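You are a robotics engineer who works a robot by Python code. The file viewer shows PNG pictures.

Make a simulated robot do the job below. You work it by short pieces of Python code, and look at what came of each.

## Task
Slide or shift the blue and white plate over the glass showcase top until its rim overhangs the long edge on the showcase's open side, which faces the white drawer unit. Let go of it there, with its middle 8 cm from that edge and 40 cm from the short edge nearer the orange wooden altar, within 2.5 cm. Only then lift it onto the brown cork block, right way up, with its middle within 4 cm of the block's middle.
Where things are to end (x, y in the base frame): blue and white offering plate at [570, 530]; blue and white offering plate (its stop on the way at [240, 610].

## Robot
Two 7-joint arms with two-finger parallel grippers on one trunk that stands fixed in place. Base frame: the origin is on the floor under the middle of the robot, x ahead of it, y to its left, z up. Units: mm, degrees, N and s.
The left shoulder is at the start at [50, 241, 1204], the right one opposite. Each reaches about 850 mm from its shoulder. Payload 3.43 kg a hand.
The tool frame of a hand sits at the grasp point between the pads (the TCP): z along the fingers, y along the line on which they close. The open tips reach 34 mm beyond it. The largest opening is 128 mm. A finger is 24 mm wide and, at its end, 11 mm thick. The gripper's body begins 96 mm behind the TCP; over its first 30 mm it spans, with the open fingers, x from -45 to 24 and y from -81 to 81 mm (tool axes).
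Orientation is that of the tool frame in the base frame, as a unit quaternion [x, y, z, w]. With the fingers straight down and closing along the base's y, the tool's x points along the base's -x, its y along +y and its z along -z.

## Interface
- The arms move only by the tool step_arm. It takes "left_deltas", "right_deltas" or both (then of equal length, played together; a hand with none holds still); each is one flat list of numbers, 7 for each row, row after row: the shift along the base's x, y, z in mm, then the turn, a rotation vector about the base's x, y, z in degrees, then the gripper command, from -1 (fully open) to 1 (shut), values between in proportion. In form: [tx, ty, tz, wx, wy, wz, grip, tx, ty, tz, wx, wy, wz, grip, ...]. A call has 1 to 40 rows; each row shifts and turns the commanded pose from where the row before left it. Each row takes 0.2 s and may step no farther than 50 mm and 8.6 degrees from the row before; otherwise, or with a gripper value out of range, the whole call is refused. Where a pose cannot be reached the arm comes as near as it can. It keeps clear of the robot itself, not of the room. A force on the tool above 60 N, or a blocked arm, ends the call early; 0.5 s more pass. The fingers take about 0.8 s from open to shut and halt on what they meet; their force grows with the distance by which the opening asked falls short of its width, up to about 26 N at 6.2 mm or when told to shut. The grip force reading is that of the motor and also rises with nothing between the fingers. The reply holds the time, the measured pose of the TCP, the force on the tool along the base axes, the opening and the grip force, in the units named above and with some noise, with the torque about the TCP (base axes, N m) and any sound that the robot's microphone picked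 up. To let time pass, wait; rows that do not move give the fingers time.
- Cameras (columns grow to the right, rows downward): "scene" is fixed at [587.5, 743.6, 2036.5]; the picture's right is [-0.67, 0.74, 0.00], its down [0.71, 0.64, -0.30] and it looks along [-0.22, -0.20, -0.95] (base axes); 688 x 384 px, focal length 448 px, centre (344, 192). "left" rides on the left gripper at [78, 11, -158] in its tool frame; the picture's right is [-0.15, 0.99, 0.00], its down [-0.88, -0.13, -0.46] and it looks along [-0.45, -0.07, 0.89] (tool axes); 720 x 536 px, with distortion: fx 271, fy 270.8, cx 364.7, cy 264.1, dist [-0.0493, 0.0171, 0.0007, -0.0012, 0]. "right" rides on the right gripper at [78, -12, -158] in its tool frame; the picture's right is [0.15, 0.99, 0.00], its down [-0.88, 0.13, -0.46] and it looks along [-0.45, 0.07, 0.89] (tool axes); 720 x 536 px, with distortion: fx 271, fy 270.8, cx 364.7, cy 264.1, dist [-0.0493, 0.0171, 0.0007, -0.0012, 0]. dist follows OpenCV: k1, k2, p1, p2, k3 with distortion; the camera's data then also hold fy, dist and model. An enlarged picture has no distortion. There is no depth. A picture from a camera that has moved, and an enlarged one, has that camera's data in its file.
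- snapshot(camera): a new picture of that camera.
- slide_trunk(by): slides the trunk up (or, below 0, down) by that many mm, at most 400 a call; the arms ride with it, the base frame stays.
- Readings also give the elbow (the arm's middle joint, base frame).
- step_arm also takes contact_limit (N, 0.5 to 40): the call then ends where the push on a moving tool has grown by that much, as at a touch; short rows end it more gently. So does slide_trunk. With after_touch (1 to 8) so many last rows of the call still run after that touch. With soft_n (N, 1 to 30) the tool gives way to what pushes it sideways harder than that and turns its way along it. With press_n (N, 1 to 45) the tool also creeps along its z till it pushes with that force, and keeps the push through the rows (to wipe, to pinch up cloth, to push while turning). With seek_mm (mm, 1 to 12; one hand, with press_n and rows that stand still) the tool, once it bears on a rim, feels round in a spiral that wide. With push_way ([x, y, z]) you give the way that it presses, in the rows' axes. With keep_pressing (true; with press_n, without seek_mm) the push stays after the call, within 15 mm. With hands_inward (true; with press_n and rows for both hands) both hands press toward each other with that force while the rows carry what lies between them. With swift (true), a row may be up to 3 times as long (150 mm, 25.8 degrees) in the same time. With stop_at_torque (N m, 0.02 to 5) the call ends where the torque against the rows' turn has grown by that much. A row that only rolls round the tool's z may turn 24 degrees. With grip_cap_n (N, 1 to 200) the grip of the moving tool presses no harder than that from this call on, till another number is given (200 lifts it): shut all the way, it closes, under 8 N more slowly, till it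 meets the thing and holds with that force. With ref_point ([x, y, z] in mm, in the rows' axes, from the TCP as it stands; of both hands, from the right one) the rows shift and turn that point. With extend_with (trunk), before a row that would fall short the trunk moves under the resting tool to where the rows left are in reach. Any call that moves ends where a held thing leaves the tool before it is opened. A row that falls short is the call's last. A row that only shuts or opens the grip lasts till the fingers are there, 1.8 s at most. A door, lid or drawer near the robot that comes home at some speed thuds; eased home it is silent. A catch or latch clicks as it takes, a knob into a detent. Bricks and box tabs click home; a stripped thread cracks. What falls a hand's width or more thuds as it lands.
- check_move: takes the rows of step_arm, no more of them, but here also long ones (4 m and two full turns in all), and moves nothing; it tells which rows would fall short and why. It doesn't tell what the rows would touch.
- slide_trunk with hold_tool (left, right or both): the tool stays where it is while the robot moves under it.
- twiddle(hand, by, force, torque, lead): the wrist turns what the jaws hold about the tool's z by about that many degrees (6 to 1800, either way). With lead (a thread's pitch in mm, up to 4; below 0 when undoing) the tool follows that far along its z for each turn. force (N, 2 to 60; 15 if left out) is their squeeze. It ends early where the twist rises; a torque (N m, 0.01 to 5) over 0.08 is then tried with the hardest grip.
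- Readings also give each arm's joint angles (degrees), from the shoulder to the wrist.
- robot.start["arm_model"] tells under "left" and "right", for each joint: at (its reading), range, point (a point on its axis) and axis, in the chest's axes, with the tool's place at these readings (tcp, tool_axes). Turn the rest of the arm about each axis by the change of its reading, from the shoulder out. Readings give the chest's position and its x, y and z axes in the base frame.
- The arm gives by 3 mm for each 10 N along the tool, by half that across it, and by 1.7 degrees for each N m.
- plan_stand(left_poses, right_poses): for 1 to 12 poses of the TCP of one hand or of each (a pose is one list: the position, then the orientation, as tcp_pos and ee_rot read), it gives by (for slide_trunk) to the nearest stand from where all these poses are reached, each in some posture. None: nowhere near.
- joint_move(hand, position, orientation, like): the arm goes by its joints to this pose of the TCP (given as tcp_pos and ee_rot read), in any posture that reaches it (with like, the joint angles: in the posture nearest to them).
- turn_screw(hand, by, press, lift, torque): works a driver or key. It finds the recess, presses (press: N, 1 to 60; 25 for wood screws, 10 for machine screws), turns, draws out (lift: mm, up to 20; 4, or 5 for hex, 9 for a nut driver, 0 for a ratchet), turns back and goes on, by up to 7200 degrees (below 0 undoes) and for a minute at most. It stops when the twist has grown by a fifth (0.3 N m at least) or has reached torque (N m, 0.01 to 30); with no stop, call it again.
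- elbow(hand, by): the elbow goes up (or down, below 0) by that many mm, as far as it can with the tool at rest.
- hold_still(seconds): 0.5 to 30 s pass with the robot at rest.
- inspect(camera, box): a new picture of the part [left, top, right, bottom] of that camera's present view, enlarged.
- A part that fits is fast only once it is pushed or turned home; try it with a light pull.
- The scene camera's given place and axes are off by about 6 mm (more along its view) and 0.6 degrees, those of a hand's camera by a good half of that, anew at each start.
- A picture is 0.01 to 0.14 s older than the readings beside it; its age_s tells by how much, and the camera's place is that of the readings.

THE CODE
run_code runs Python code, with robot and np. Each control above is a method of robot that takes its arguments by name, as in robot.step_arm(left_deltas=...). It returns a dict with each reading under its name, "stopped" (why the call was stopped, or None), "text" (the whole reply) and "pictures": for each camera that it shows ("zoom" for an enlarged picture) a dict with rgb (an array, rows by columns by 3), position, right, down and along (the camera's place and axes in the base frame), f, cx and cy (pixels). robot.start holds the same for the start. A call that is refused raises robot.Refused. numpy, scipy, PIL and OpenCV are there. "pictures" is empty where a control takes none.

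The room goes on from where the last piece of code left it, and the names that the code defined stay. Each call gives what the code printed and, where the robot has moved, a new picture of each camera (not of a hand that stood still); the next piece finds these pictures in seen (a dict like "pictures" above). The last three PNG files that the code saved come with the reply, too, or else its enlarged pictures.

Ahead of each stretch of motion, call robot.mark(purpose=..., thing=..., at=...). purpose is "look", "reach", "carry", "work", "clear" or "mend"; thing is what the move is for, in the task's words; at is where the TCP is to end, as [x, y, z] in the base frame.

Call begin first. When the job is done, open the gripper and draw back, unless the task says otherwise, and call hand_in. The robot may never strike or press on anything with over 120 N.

Request:
begin()

```text
The code runs in /workdir/runs/start0.
time_s: 0.0
left_tcp_pos: [338.1, 501.8, 1168.6]
left_ee_rot: [0.001, 1.0, 0.0, 0.0]
left_force: [-0.3, -1.2, -0.1]
left_wrist_torque: [-0.02, -0.01, -0.06]
left_opening: 127.9
left_gripper_force: 0.1
left_joint angles: [10.2, 119.9, -0.6, 95.9, 120.6, -96.7, 4.9]
left_elbow: [40.7, 511.7, 1359.6]
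right_tcp_pos: [369.0, 48.2, 1184.1]
right_ee_rot: [-0.001, 1.0, 0.0, 0.0]
right_force: [-0.1, 0.6, -0.5]
right_wrist_torque: [0.01, -0.01, 0.0]
right_opening: 127.9
right_gripper_force: 0.1
right_joint angles: [125.4, 4.1, -91.7, 83.5, -55.0, 94.7, -99.6]
right_elbow: [304.9, -244.3, 1381.1]
trunk travel left (down, up): [-375.0, 26.0]
chest position: [0.7, -0.7, 1203.9]
chest axes: [[1.0, 0.0, 0.0], [0.0, 1.0, 0.0], [0.0, 0.0, 1.0]]
at 0 s; pictures: scene, right, left
```

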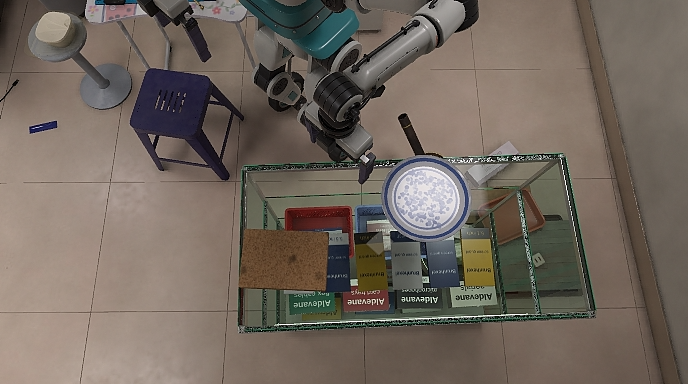

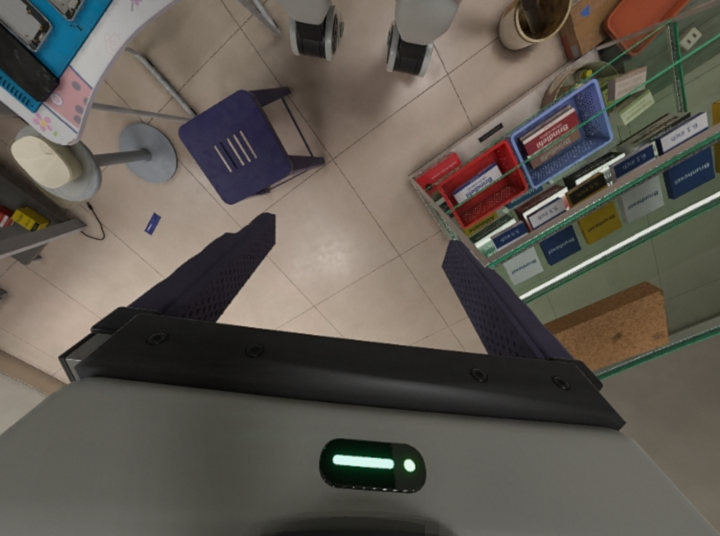

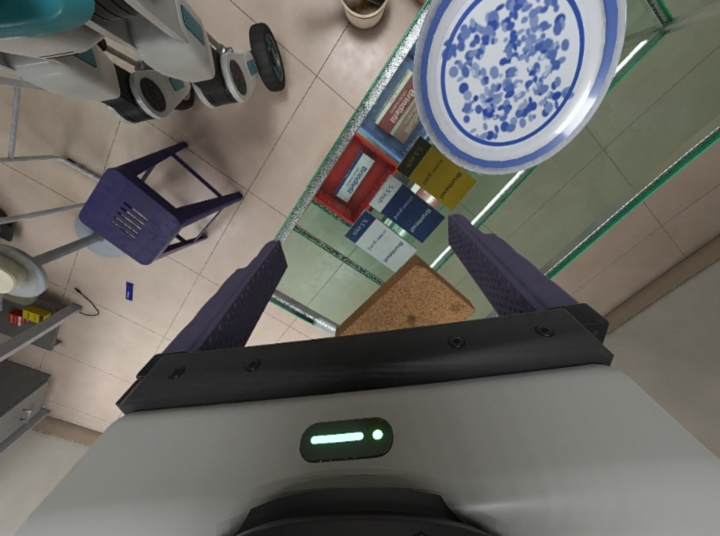

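```python
import pickle
print({k:(v if k!='pictures' else None) for k,v in robot.start.items() if k not in('text',)})
P=robot.start['pictures']
for k,p in P.items():
    print(k,{a:b for a,b in p.items() if a!='rgb'})
z1=robot.inspect(camera='scene',box=[360,130,500,260])
z2=robot.inspect(camera='scene',box=[220,150,380,340])
z3=robot.inspect(camera='scene',box=[460,130,620,340])
```

```text
{'stopped': None, 'time_s': 0.0, 'left_tcp_pos': [338.1, 501.8, 1168.6], 'left_ee_rot': [0.001, 1.0, 0.0, 0.0], 'left_force': [-0.3, -1.2, -0.1], 'left_wrist_torque': [-0.02, -0.01, -0.06], 'left_opening': 127.9, 'left_gripper_force': 0.1, 'left_joint angles': [10.2, 119.9, -0.6, 95.9, 120.6, -96.7, 4.9], 'left_elbow': [40.7, 511.7, 1359.6], 'right_tcp_pos': [369.0, 48.2, 1184.1], 'right_ee_rot': [-0.001, 1.0, 0.0, 0.0], 'right_force': [-0.1, 0.6, -0.5], 'right_wrist_torque': [0.01, -0.01, 0.0], 'right_opening': 127.9, 'right_gripper_force': 0.1, 'right_joint angles': [125.4, 4.1, -91.7, 83.5, -55.0, 94.7, -99.6], 'right_elbow': [304.9, -244.3, 1381.1], 'trunk travel left (down, up)': [-375.0, 26.0], 'chest position': [0.7, -0.7, 1203.9], 'chest axes': [[1.0, 0.0, 0.0], [0.0, 1.0, 0.0], [0.0, 0.0, 1.0]], 'pictures': None, 'arm_model': {'left': {'at': [10.17, 119.89, -0.58, 95.9, 120.57, -96.67, 4.89], 'range': [[-66.0, 170.0], [-23.0, 147.0], [-147.0, 147.0], [2.0, 144.0], [-164.0, 164.0], [-115.0, 115.0], [-172.0, 172.0]], 'point': [[50.0, 176.8, 0.0], [50.0, 241.2, 0.0], [41.8, 321.8, 45.6], [42.4, 510.0, 155.4], [137.7, 519.2, 176.7], [339.6, 502.1, 200.5], [339.6, 502.1, 145.5]], 'axis': [[0.0, -1.0, 0.0], [0.9843, 0.0, 0.1765], [0.088, -0.867, -0.4905], [0.143, 0.4983, -0.8551], [-0.9896, 0.0841, -0.1165], [-0.0846, -0.9964, -0.0001], [-0.0004, -0.0001, 1.0]], 'slides': [False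, False, False, False, False, False, False], 'tcp': [339.7, 502.1, -35.5], 'tool_axes': [[-1.0, -0.0006, -0.0004], [-0.0006, 1.0, 0.0001], [0.0004, 0.0001, -1.0]]}, 'right': {'at': [125.37, 4.07, -91.68, 83.51, -55.0, 94.67, -99.58], 'range': [[-66.0, 170.0], [-23.0, 147.0], [-147.0, 147.0], [2.0, 144.0], [-164.0, 164.0], [-115.0, 115.0], [-172.0, 172.0]], 'point': [[50.0, -176.7, 0.0], [50.0, -241.1, 0.0], [125.6, -247.7, 53.7], [303.6, -243.2, 179.3], [335.6, -152.5, 198.7], [369.5, 47.9, 215.4], [369.5, 48.0, 160.4]], 'axis': [[0.0, -1.0, 0.0], [0.5789, 0.0, -0.8154], [0.8134, -0.071, 0.5774], [-0.5769, 0.0293, 0.8163], [0.1663, 0.9826, 0.0822], [-0.986, 0.1669, -0.0002], [0.0003, 0.0008, -1.0]], 'slides': [False, False, False, False, False, False, False], 'tcp': [369.6, 48.1, -20.6], 'tool_axes': [[-1.0, 0.0004, -0.0003], [0.0004, 1.0, 0.0008], [0.0003, 0.0008, -1.0]]}}}
scene {'position': array([ 587.5,  743.6, 2036.5]), 'right': array([-0.6682,  0.744 ,  0.    ]), 'down': array([ 0.7105,  0.638 , -0.297 ]), 'along': array([-0.2209, -0.1984, -0.9549]), 'f': 448.1, 'cx': 344.0, 'cy': 192.0, 'age_s': 0.08}
right {'position': array([ 291.3,   36. , 1342.1]), 'right': array([-1.459e-01,  9.893e-01,  5.000e-04]), 'down': array([0.8804, 0.1297, 0.456 ]), 'along': array([ 0.451,  0.067, -0.89 ]), 'f': 271.0, 'cx': 364.7, 'cy': 264.1, 'fy': 270.8, 'dist': array([-0.0493,  0.0171,  0.0007, -0.0012,  0.    ]), 'model': 'radial', 'age_s': 0.04}
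left {'position': array([ 262.7,  513.6, 1327.1]), 'right': array([ 1.469e-01,  9.891e-01, -5.000e-04]), 'down': array([ 0.8805, -0.1306,  0.4556]), 'along': array([ 0.4506, -0.0674, -0.8901]), 'f': 271.0, 'cx': 364.7, 'cy': 264.1, 'fy': 270.8, 'dist': array([-0.0493,  0.0171,  0.0007, -0.0012,  0.    ]), 'model': 'radial', 'age_s': 0.045}
at 0 s; pictures: 002_zoom.png, 003_zoom.png, 004_zoom.png
```

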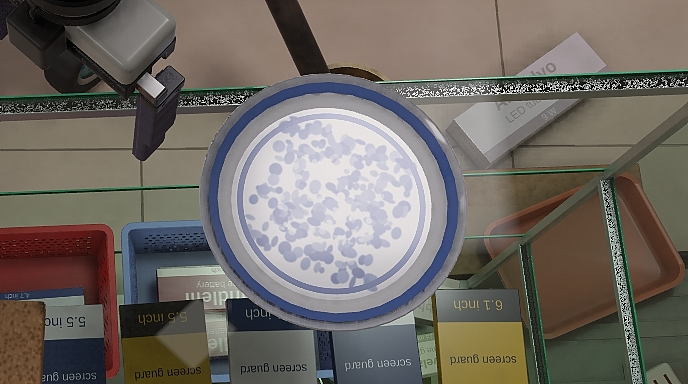

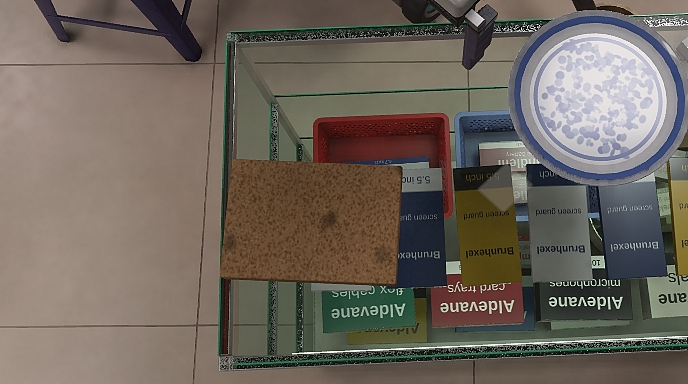

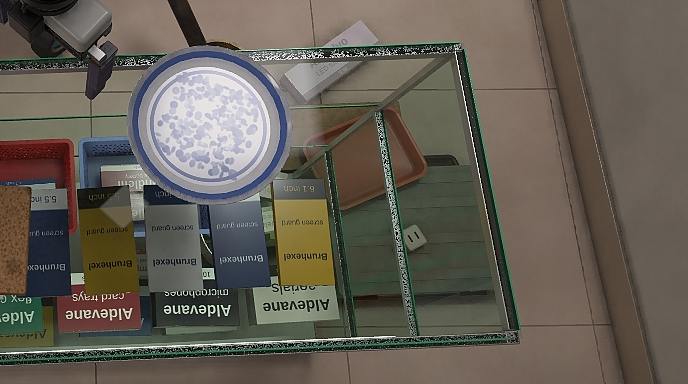

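```python
from PIL import Image
import cv2
for k,p in P.items():
    Image.fromarray(p['rgb']).resize((p['rgb'].shape[1]*2,p['rgb'].shape[0]*2),Image.LANCZOS).save(f'{k}0.png')
print(z1.keys()); print({a:b for a,b in z1['pictures']['zoom'].items() if a!='rgb'})
```

```text
dict_keys(['stopped', 'text', '2.95 times; it has an f, cx and cy of its own', 'pictures'])
{'position': array([ 587.5,  743.6, 2036.5]), 'right': array([-0.6682,  0.744 ,  0.    ]), 'down': array([ 0.7105,  0.638 , -0.297 ]), 'along': array([-0.2209, -0.1984, -0.9549]), 'f': 1323.7, 'cx': 90.0, 'cy': 183.1, 'age_s': 0.08}
at 0 s; pictures: scene0.png, right0.png, left0.png
```

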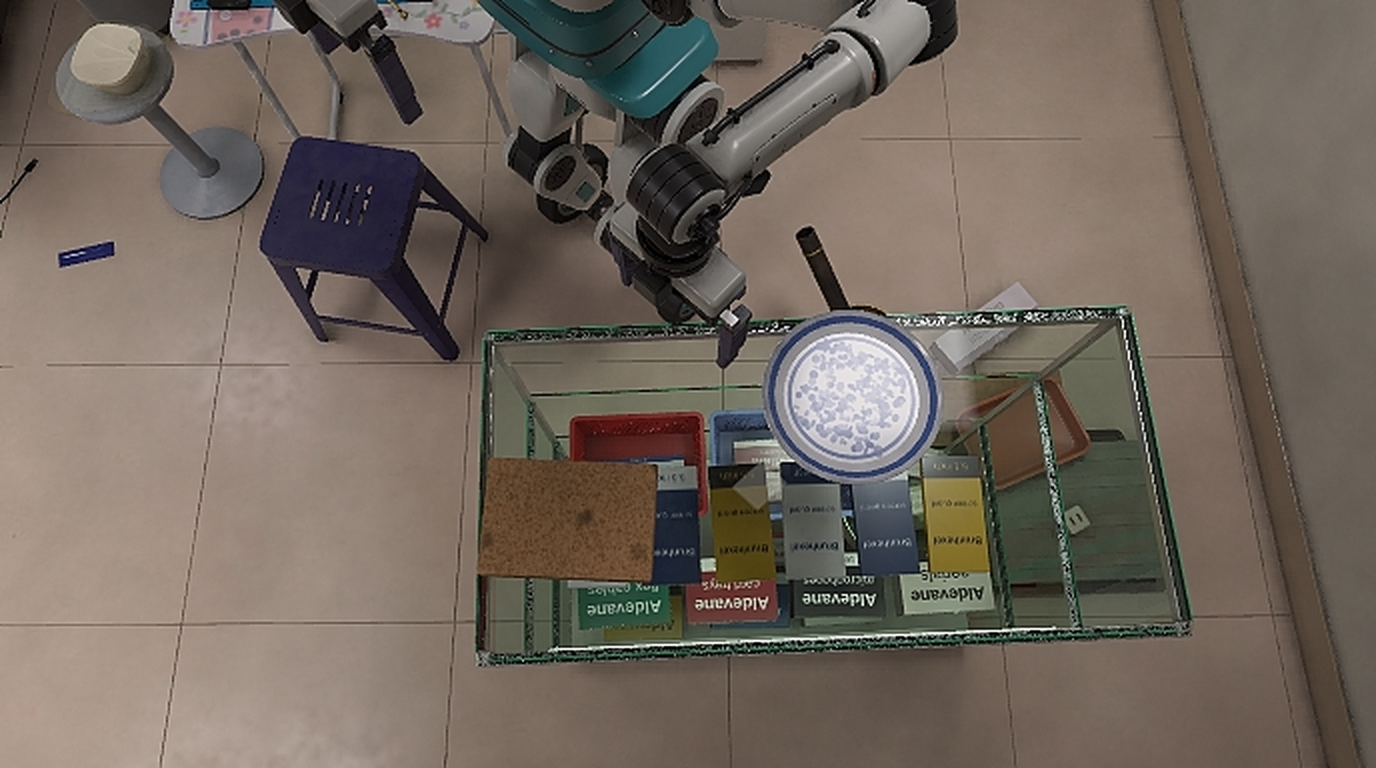

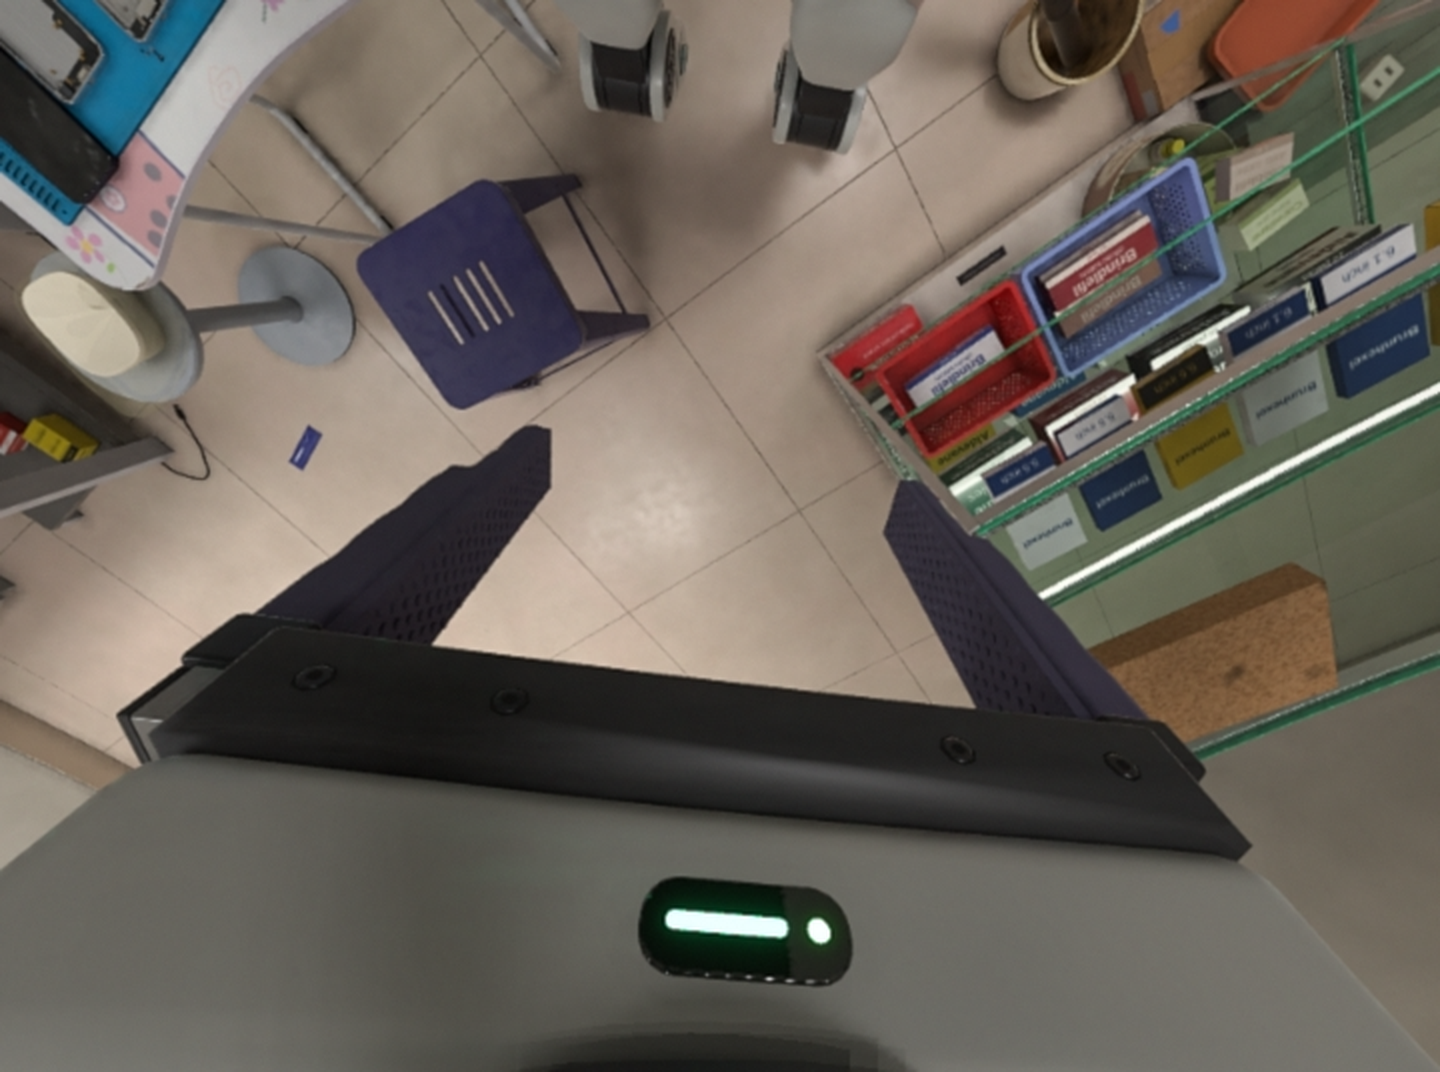

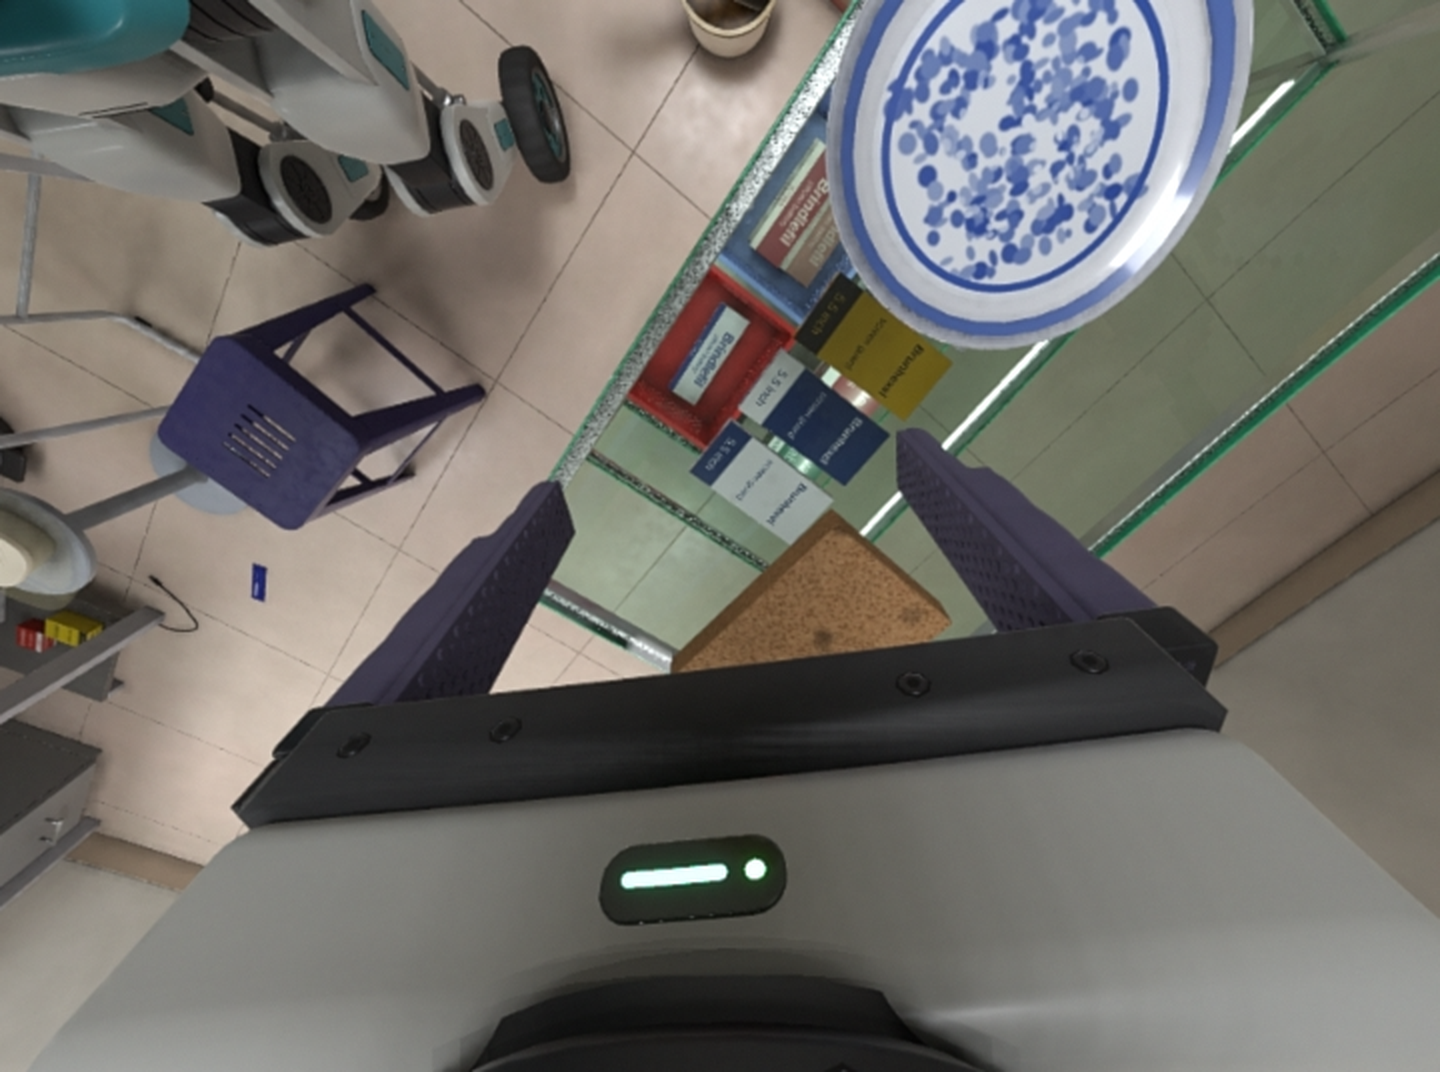

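```python
def ray(c,u,v):
    fx=c['f']; fy=c.get('fy',fx)
    if 'dist' in c and c['dist'] is not None:
        K=np.array([[fx,0,c['cx']],[0,fy,c['cy']],[0,0,1.]])
        n=cv2.undistortPointsIter(np.array([[[u,v]]],float),K,np.array(c['dist'],float),None,None,(3,100,1e-9))[0,0]
    else: n=np.array([(u-c['cx'])/fx,(v-c['cy'])/fy])
    d=np.array(c['right'])*n[0]+np.array(c['down'])*n[1]+np.array(c['along'])
    return np.array(c['position'],float),d/np.linalg.norm(d)
def onz(c,u,v,z):
    o,d=ray(c,u,v); return o+d*(z-o[2])/d[2]
def proj(c,X):
    X=np.atleast_2d(X)-np.array(c['position'])
    R=np.array([c['right'],c['down'],c['along']])
    q=X@np.linalg.inv(R)
    x=q[:,0]/q[:,2]; y=q[:,1]/q[:,2]
    if 'dist' in c and c['dist'] is not None:
        k1,k2,p1,p2,k3=c['dist']; r2=x*x+y*y
        g=1+k1*r2+k2*r2**2+k3*r2**3
        x,y=x*g+2*p1*x*y+p2*(r2+2*x*x), y*g+p1*(r2+2*y*y)+2*p2*x*y
    return np.c_[x*c['f']+c['cx'],y*c.get('fy',c['f'])+c['cy']]
def tri(*obs):
    A=np.zeros((3,3));b=np.zeros(3);rs=[]
    for c,u,v in obs:
        o,d=ray(c,u,v);M=np.eye(3)-np.outer(d,d);A+=M;b+=M@o;rs.append((o,M))
    X=np.linalg.solve(A,b)
    return X.round(1),[round(float(np.linalg.norm(M@(X-o))),1) for o,M in rs]
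zl1=robot.inspect(camera='left',box=[400,0,640,180])['pictures']['zoom']
zl2=robot.inspect(camera='left',box=[260,220,500,360])['pictures']['zoom']
zr1=robot.inspect(camera='right',box=[470,240,720,400])['pictures']['zoom']
zs1=z1['pictures']['zoom'];zs2=z2['pictures']['zoom'];zs3=z3['pictures']['zoom']
```

```text
at 0 s; pictures: 005_zoom.png, 006_zoom.png, 007_zoom.png
```

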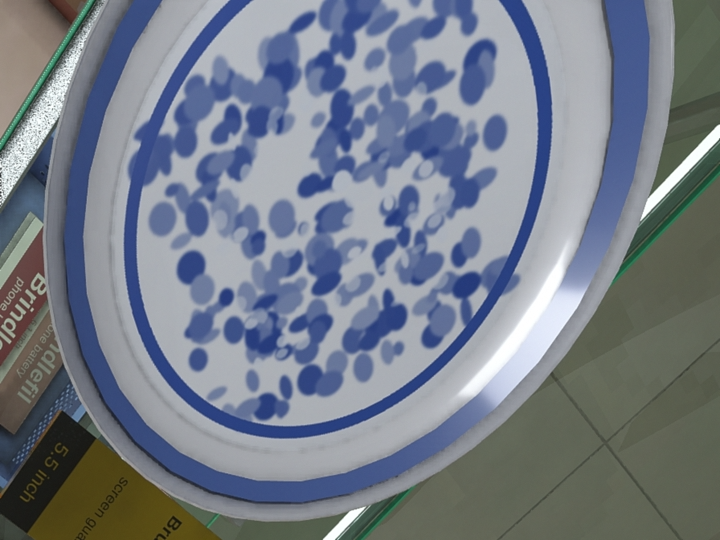

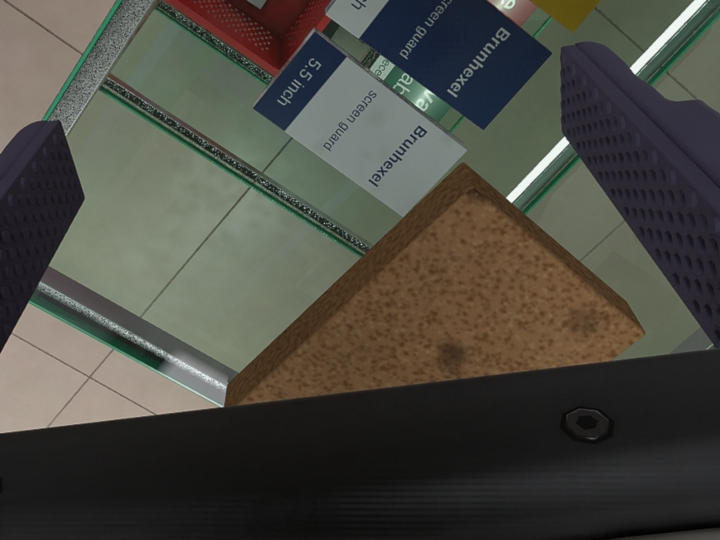

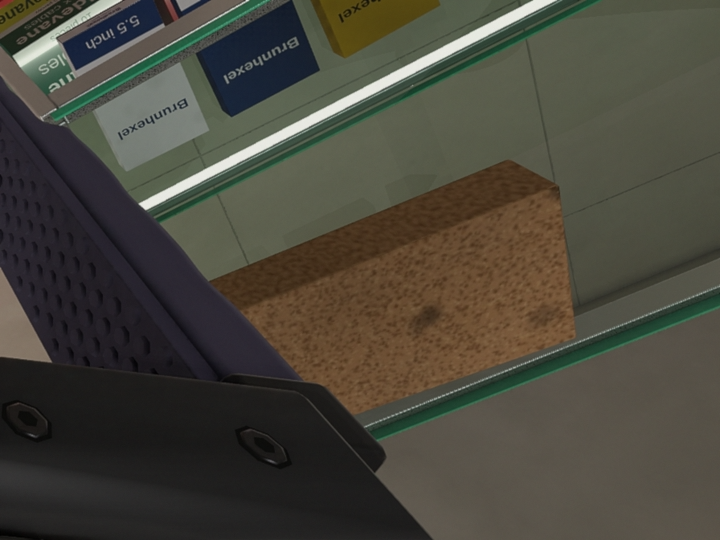

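```python
print('spot',tri((zs2,329,219),(zl2,451,356),(zr1,426,318)))
print('spot s/l',tri((zs2,329,219),(zl2,451,356)), tri((zl2,451,356),(zr1,426,318)),tri((zs2,329,219),(zr1,426,318)))
print('spot2',tri((zs2,382,255),(zl2,583,321),(zr1,544,316)))
print('top corner A',tri((zs2,402,167),(zl2,477,189),(zr1,558,186)))
print('top corner B',tri((zs2,397,283),(zl2,645,334),(zr1,575,339)))
print('bottom corner A',tri((zl2,463,162),(zr1,510,160)))
print('showcase corner',tri((zs2,227,33),(zr1,50,118)))
za=robot.inspect(camera='scene',box=[232,222,342,298])['pictures']['zoom']
zb=robot.inspect(camera='scene',box=[372,146,480,248])['pictures']['zoom']
zc=robot.inspect(camera='scene',box=[228,150,342,214])['pictures']['zoom']
```

```text
spot (array([550.7, 543.8, 978.3]), [4.6, 3.4, 5.8])
spot s/l (array([546. , 545.4, 983.9]), [1.3, 1.3]) (array([557.9, 548. , 971.8]), [2.0, 2.0]) (array([550.4, 541.1, 979.3]), [4.8, 4.8])
spot2 (array([538.7, 617.2, 977.7]), [3.5, 1.9, 4.9])
top corner A (array([448.6, 564.5, 977.2]), [5.3, 2.6, 5.1])
top corner B (array([552.1, 650.6, 977.8]), [5.3, 1.6, 6.6])
bottom corner A (array([452.7, 565.9, 942.8]), [1.2, 1.2])
showcase corner (array([463. , 271.5, 945.4]), [3.7, 3.7])
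at 0 s; pictures: 008_zoom.png, 009_zoom.png, 010_zoom.png
```

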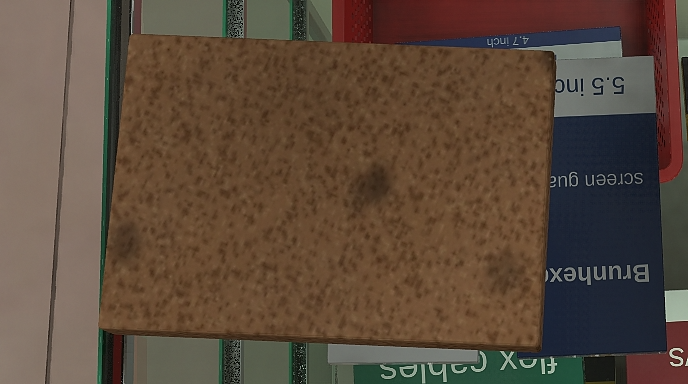

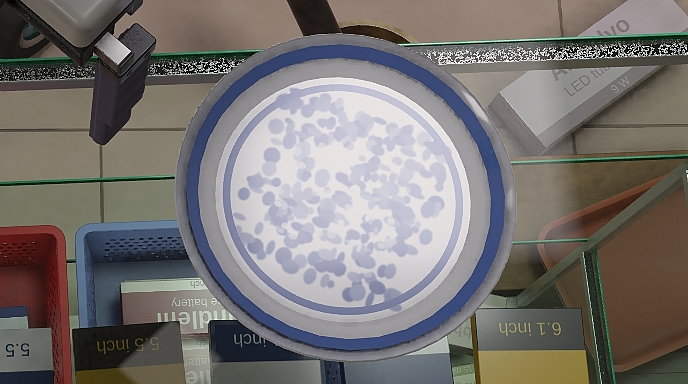

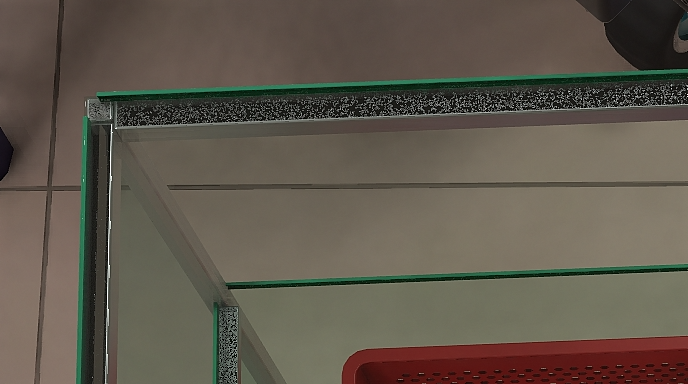

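```python
zd=robot.inspect(camera='scene',box=[520,135,610,195])['pictures']['zoom']
ze=robot.inspect(camera='scene',box=[530,285,620,345])['pictures']['zoom']
zf=robot.inspect(camera='scene',box=[215,295,305,355])['pictures']['zoom']
for z in (975,980,985):
    cs=np.array([onz(za,u,v,z) for u,v in [(131,35),(555,53),(540,347),(100,328)]])
    print(z,cs.round(0).tolist(),cs.mean(0).round(1),np.linalg.norm(np.diff(np.r_[cs,cs[:1]],axis=0),axis=1).round(0))
```

```text
975 [[572.0, 407.0, 975.0], [443.0, 564.0, 975.0], [549.0, 652.0, 975.0], [678.0, 495.0, 975.0]] [560.2 529.6 975. ] [203. 138. 203. 138.]
980 [[572.0, 409.0, 980.0], [443.0, 565.0, 980.0], [549.0, 652.0, 980.0], [677.0, 496.0, 980.0]] [560.4 530.6 980. ] [202. 137. 202. 137.]
985 [[572.0, 410.0, 985.0], [444.0, 566.0, 985.0], [549.0, 653.0, 985.0], [677.0, 498.0, 985.0]] [560.5 531.6 985. ] [201. 136. 201. 137.]
at 0 s; pictures: 011_zoom.png, 012_zoom.png, 013_zoom.png
```

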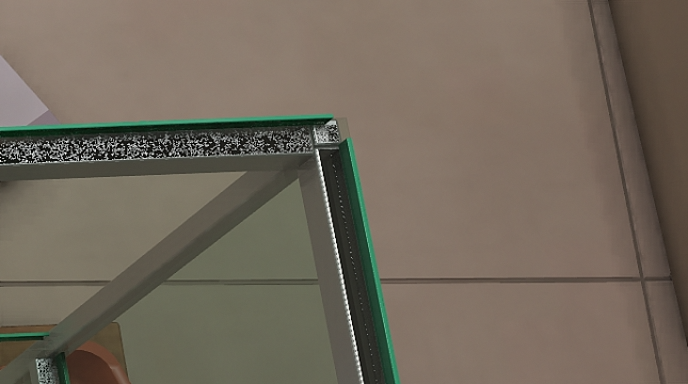

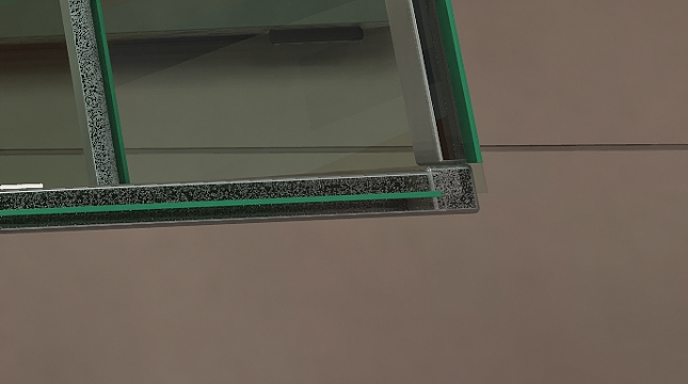

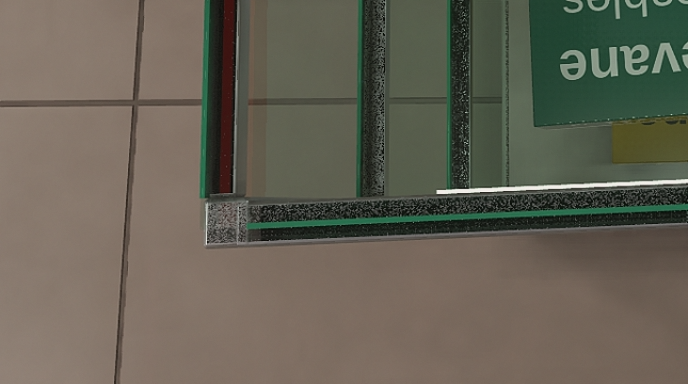

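```python
for z in (935,945,955):
    cs=np.array([onz(c,u,v,z) for c,u,v in [(zc,84,92),(zd,345,116),(ze,487,192),(zf,199,229)]])
    print(z,cs[:,:2].round(0).tolist(),np.linalg.norm(np.diff(np.r_[cs,cs[:1]],axis=0),axis=1).round(0))
# blue masks
from scipy.optimize import least_squares
def contour_pts(c,center,rmin,rmax,fn,angs):
    pass
im=zb['rgb'].astype(float)
b=im[...,2]-im[...,0]
Image.fromarray(np.clip(b*3,0,255).astype('uint8')).save('b1.png')
im=zl1['rgb'].astype(float)
b=im[...,2]-im[...,0]
Image.fromarray(np.clip(b*3,0,255).astype('uint8')).save('b2.png')
```

```text
935 [[458.0, 266.0], [-138.0, 878.0], [159.0, 1166.0], [754.0, 556.0]] [854. 414. 852. 415.]
945 [[459.0, 270.0], [-132.0, 877.0], [162.0, 1162.0], [752.0, 558.0]] [846. 410. 844. 411.]
955 [[460.0, 275.0], [-125.0, 876.0], [166.0, 1158.0], [751.0, 560.0]] [839. 406. 837. 407.]
at 0 s; pictures: b1.png, b2.png
```

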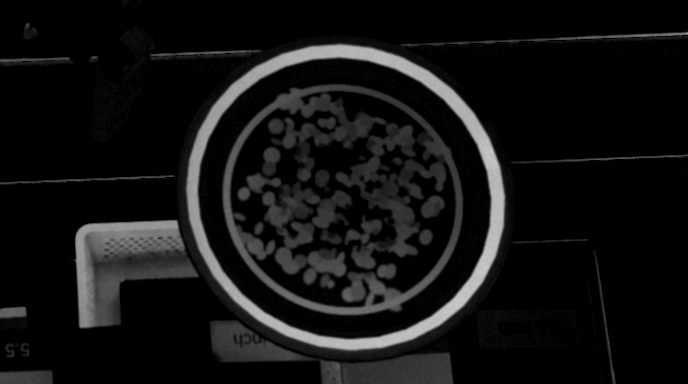

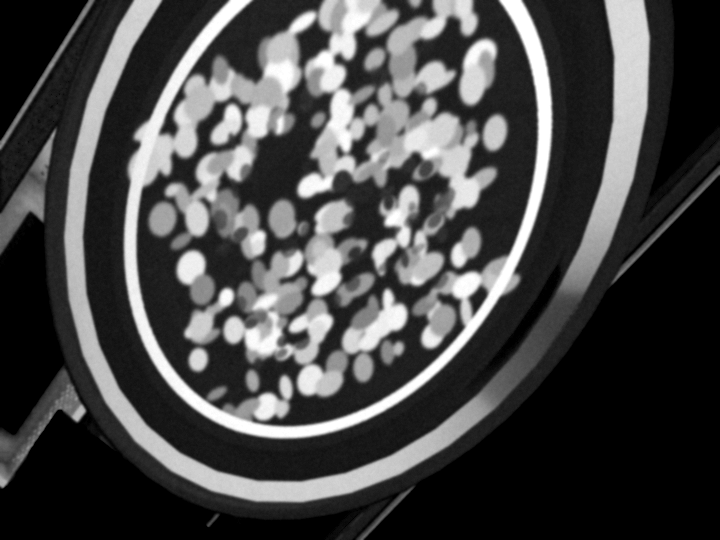

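```python
from scipy.ndimage import map_coordinates, gaussian_filter
def bluemap(c):
    im=c['rgb'].astype(float); return gaussian_filter(im[...,2]-im[...,0],0.7)
def ring_pts(c,cen,z,r0,r1,sign,n=120,thr=3,img=None):
    # strongest edge (sign=+1 rising outward) on radial scans
    B=bluemap(c) if img is None else img
    H,W=B.shape; out=[]
    rs=np.arange(r0,r1,0.1)
    for a in np.linspace(0,2*np.pi,n,endpoint=False):
        X=np.c_[cen[0]+rs*np.cos(a),cen[1]+rs*np.sin(a),np.full(len(rs),z)]
        uv=proj(c,X)
        if uv.min()<2 or uv[:,0].max()>W-3 or uv[:,1].max()>H-3: continue
        v=map_coordinates(B,[uv[:,1],uv[:,0]],order=1)
        g=sign*(v[10:]-v[:-10])
        i=np.argmax(g)
        if g[i]>thr: out.append(uv[i+5])
    return np.array(out)
def fitcirc(obs,x0,fixz=None,fixr=None):
    def res(p):
        z=p[2] if fixz is None else fixz; r=p[3] if fixr is None else fixr
        R=[]
        for c,pts in obs:
            X=np.array([onz(c,u,v,z) for u,v in pts]); R.append(np.hypot(X[:,0]-p[0],X[:,1]-p[1])-r)
        return np.concatenate(R+[1e-4*(p-np.array(x0))])
    s=least_squares(res,x0,loss='soft_l1',f_scale=0.5)
    return s.x.round(1),np.median(np.abs(s.fun)).round(2)
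outer_s=[(176,200),(345,33),(516,200),(345,361)]
c0=np.array([onz(zb,u,v,965) for u,v in outer_s]);print(c0.round(0),c0.mean(0))
outer_l=[(45,260),(55,140),(60,345),(130,470),(280,520),(410,487),(540,385),(615,280),(660,165),(675,30)]
print(fitcirc([(zb,outer_s),(zl1,outer_l)],[190,680,965,100]))
```

```text
[[291. 603. 965.]
 [124. 611. 965.]
 [141. 770. 965.]
 [301. 754. 965.]] [214.12497037 684.40996662 965.        ]
(array([228. , 679.3, 988. , 108.2]), np.float64(0.31))
at 0 s; pictures: none, as the robot has not moved
```

```python
def approx_ring(c,z,r0,r1,sign,cen,thr=3):
    return ring_pts(c,cen,z,r0,r1,sign,thr=thr)
cen=[228,679.3]
res={}
for name,z,r0,r1,sg,thr in [('rim',988,105,113,-1,2),('band_out',986,97,105,-1,10),('band_in',984,88,98,1,10)]:
    a=approx_ring(zb,z,r0,r1,sg,cen,thr);b=approx_ring(zl1,z,r0,r1,sg,cen,thr)
    res[name]=(a,b)
    print(name,len(a),len(b),fitcirc([(zb,a),(zl1,b)],[228,679,z,100]))
ins=[(226,200),(341,88),(460,200),(343,311)]
inl=[(130,245),(150,150),(235,10),(515,10),(545,115),(510,265),(420,385),(290,432),(190,395)]
print('inner',fitcirc([(zb,ins),(zl1,inl)],[228,679,960,80]))
# spots on the well
for s,l in [((244,193),(198,360)),((425,237),(495,132)),((276,126),(162,218)),((272,155),(190,267)),((387,271),(466,285))]:
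    print(tri((zb,*s),(zl1,*l)))
```

```text
rim 92 78 (array([227.1, 679.3, 987.2, 109.1]), np.float64(1.46))
band_out 46 75 (array([229.1, 679. , 987.3, 100.3]), np.float64(0.25))
band_in 58 83 (array([228.9, 678.9, 983.4,  92.6]), np.float64(0.44))
inner (array([229.8, 678.8, 979.3,  73.4]), np.float64(0.36))
(array([267. , 632.4, 983.5]), [4.5, 4.5])
(array([208.8, 739.5, 973.2]), [4.6, 4.6])
(array([217.7, 618.6, 981.7]), [5.1, 5.1])
(array([234.7, 629.3, 981.4]), [5.0, 5.0])
(array([252. , 732.7, 986.6]), [9.5, 9.5])
at 0 s; pictures: none, as the robot has not moved
```

```python
def ortho(c,x0,x1,y0,y1,z,s):
    xs=np.arange(x0,x1,s);ys=np.arange(y0,y1,s)
    X,Y=np.meshgrid(xs,ys)
    Q=np.c_[X.ravel(),Y.ravel(),np.full(X.size,z)]
    uv=proj(c,Q)
    dep=(Q-c['position'])@c['along']; ang=dep/np.linalg.norm(Q-c['position'],axis=1)
    uv[ang<0.4]=-10
    return cv2.remap(c['rgb'],uv[:,0].reshape(X.shape).astype('f4'),uv[:,1].reshape(X.shape).astype('f4'),cv2.INTER_CUBIC)
for k in P:
    Image.fromarray(ortho(P[k],-700,1500,-900,1500,0,2.5)).save(f'o_{k}.png')
```

```text
at 0 s; pictures: o_scene.png, o_right.png, o_left.png
```

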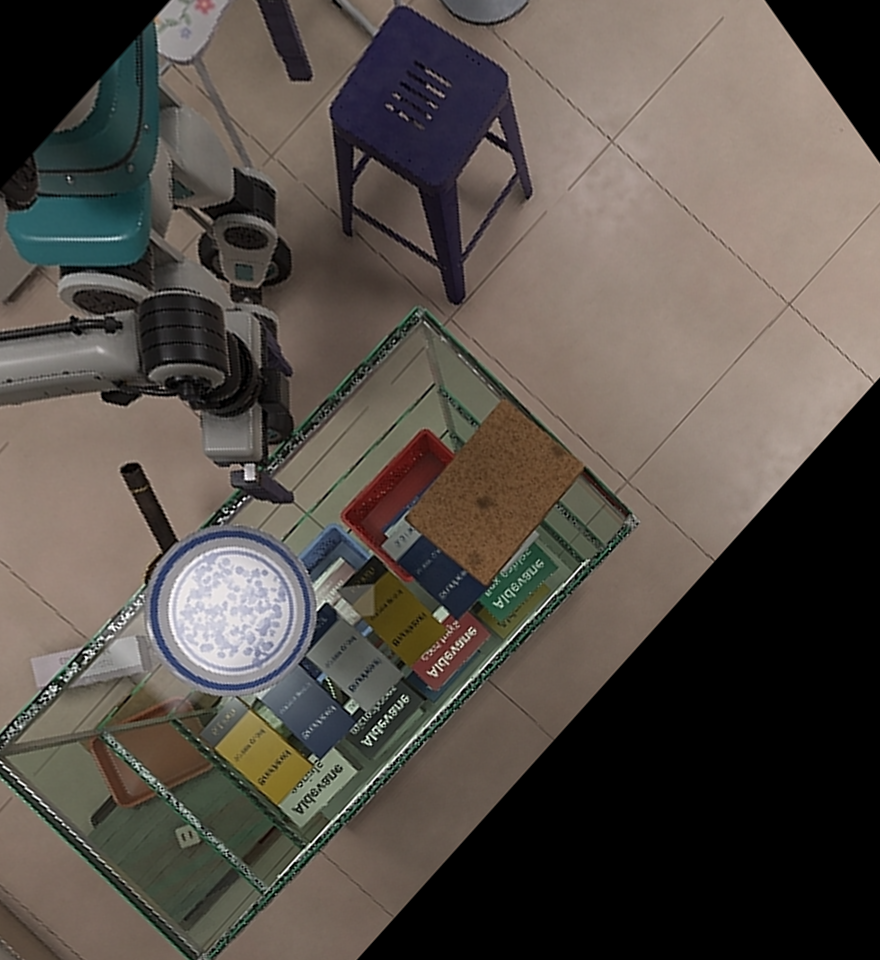

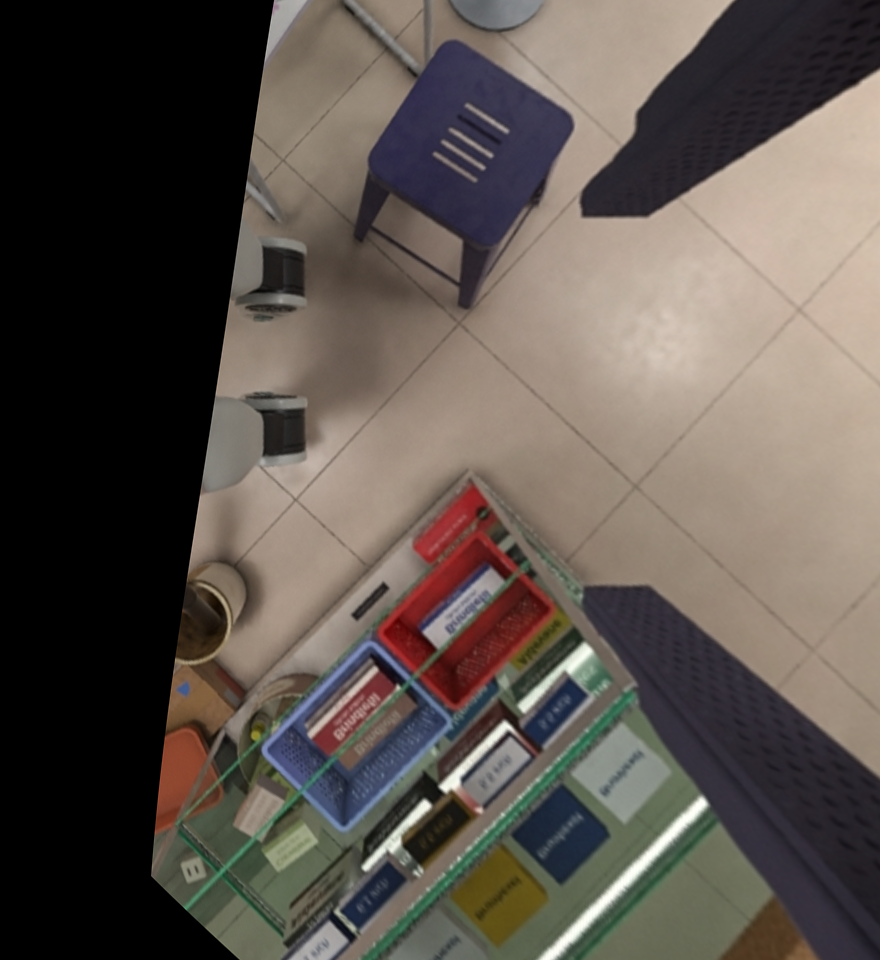

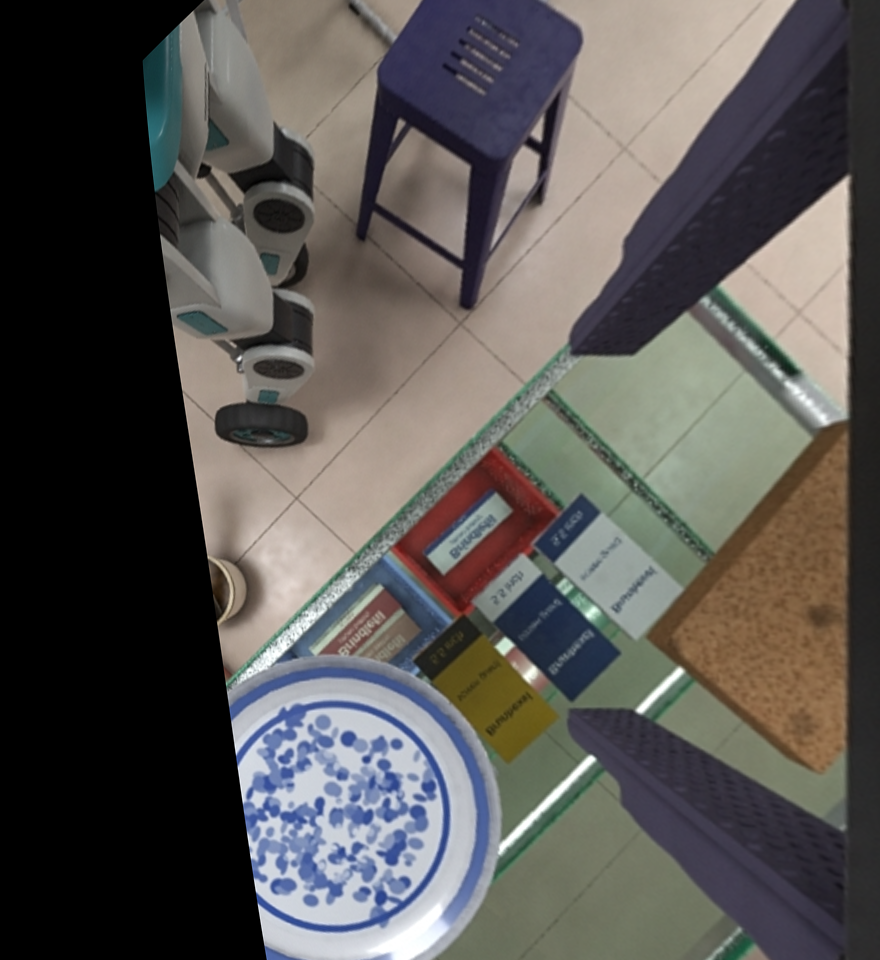

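```python
from scipy.spatial.transform import Rotation as Rot
def o2w(u,v): return np.array([-700+2.5*u,-900+2.5*v,0.])
# grid guess from hand cams
O=o2w(460.5,321.5); e1=(o2w(812,647)-o2w(285,160)); print(np.linalg.norm(e1)/3); th0=np.arctan2(e1[1],e1[0])
def gridpts(c,off=(0,0),win=22):
    g=gaussian_filter(c['rgb'].astype(float),(0.5,0.5,0)); L=g.mean(2);H,W=L.shape
    E=[np.array([np.cos(th0),np.sin(th0),0]),np.array([-np.sin(th0),np.cos(th0),0])]
    out=[]
    for ax in (0,1):
        for i in range(-3,4):
            for t in np.arange(-1800,1800,30):
                X=O+E[ax]*600*i+E[1-ax]*t+np.r_[off,0]
                d=X-c['position']
                if d@c['along']/np.linalg.norm(d)<0.6: continue
                s=np.arange(-win,win+.1,0.5)
                vs=[];ok=True
                for dt in (-10,-5,0,5,10):
                    uv=proj(c,X+dt*E[1-ax]+s[:,None]*E[ax])
                    if uv.min()<2 or uv[:,0].max()>W-3 or uv[:,1].max()>H-3: ok=False;break
                    vs.append([map_coordinates(g[...,k],[uv[:,1],uv[:,0]],order=3,prefilter=False) for k in range(3)])
                if not ok: continue
                v=np.mean(vs,0); l=v.mean(0); med=np.median(v,1)
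                if not(med[0]>med[1]+4 and med[0]<med[1]+30 and med[1]>med[2]+2 and med[1]<med[2]+20 and med[0]>90): continue
                k=np.argmin(l); dip=np.median(l)-l[k]
                far=np.abs(s-s[k])>10
                if dip<6 or dip>60 or abs(s[k])>win-8 or l[far].std()>dip*0.15: continue
                w=np.clip(np.median(l)-l-dip*0.4,0,None)*(~far)
                sc=(w*s).sum()/w.sum()
                out.append((ax,i,*proj(c,X+sc*E[ax])[0]))
    return np.array(out)
G={'scene':gridpts(P['scene'],(-28,-10),28),'left':gridpts(P['left']),'right':gridpts(P['right'])}
for k in G:
    im=cv2.resize(P[k]['rgb'],None,fx=2,fy=2)
    for a,i,u,v in G[k]: cv2.circle(im,(int(2*u+.5),int(2*v+.5)),2,(255,0,0),-1)
    Image.fromarray(im).save(f'g_{k}.png');print(k,len(G[k]))
```

```text
597.9699453614334
scene 219
left 98
right 137
at 0 s; pictures: g_scene.png, g_left.png, g_right.png
```

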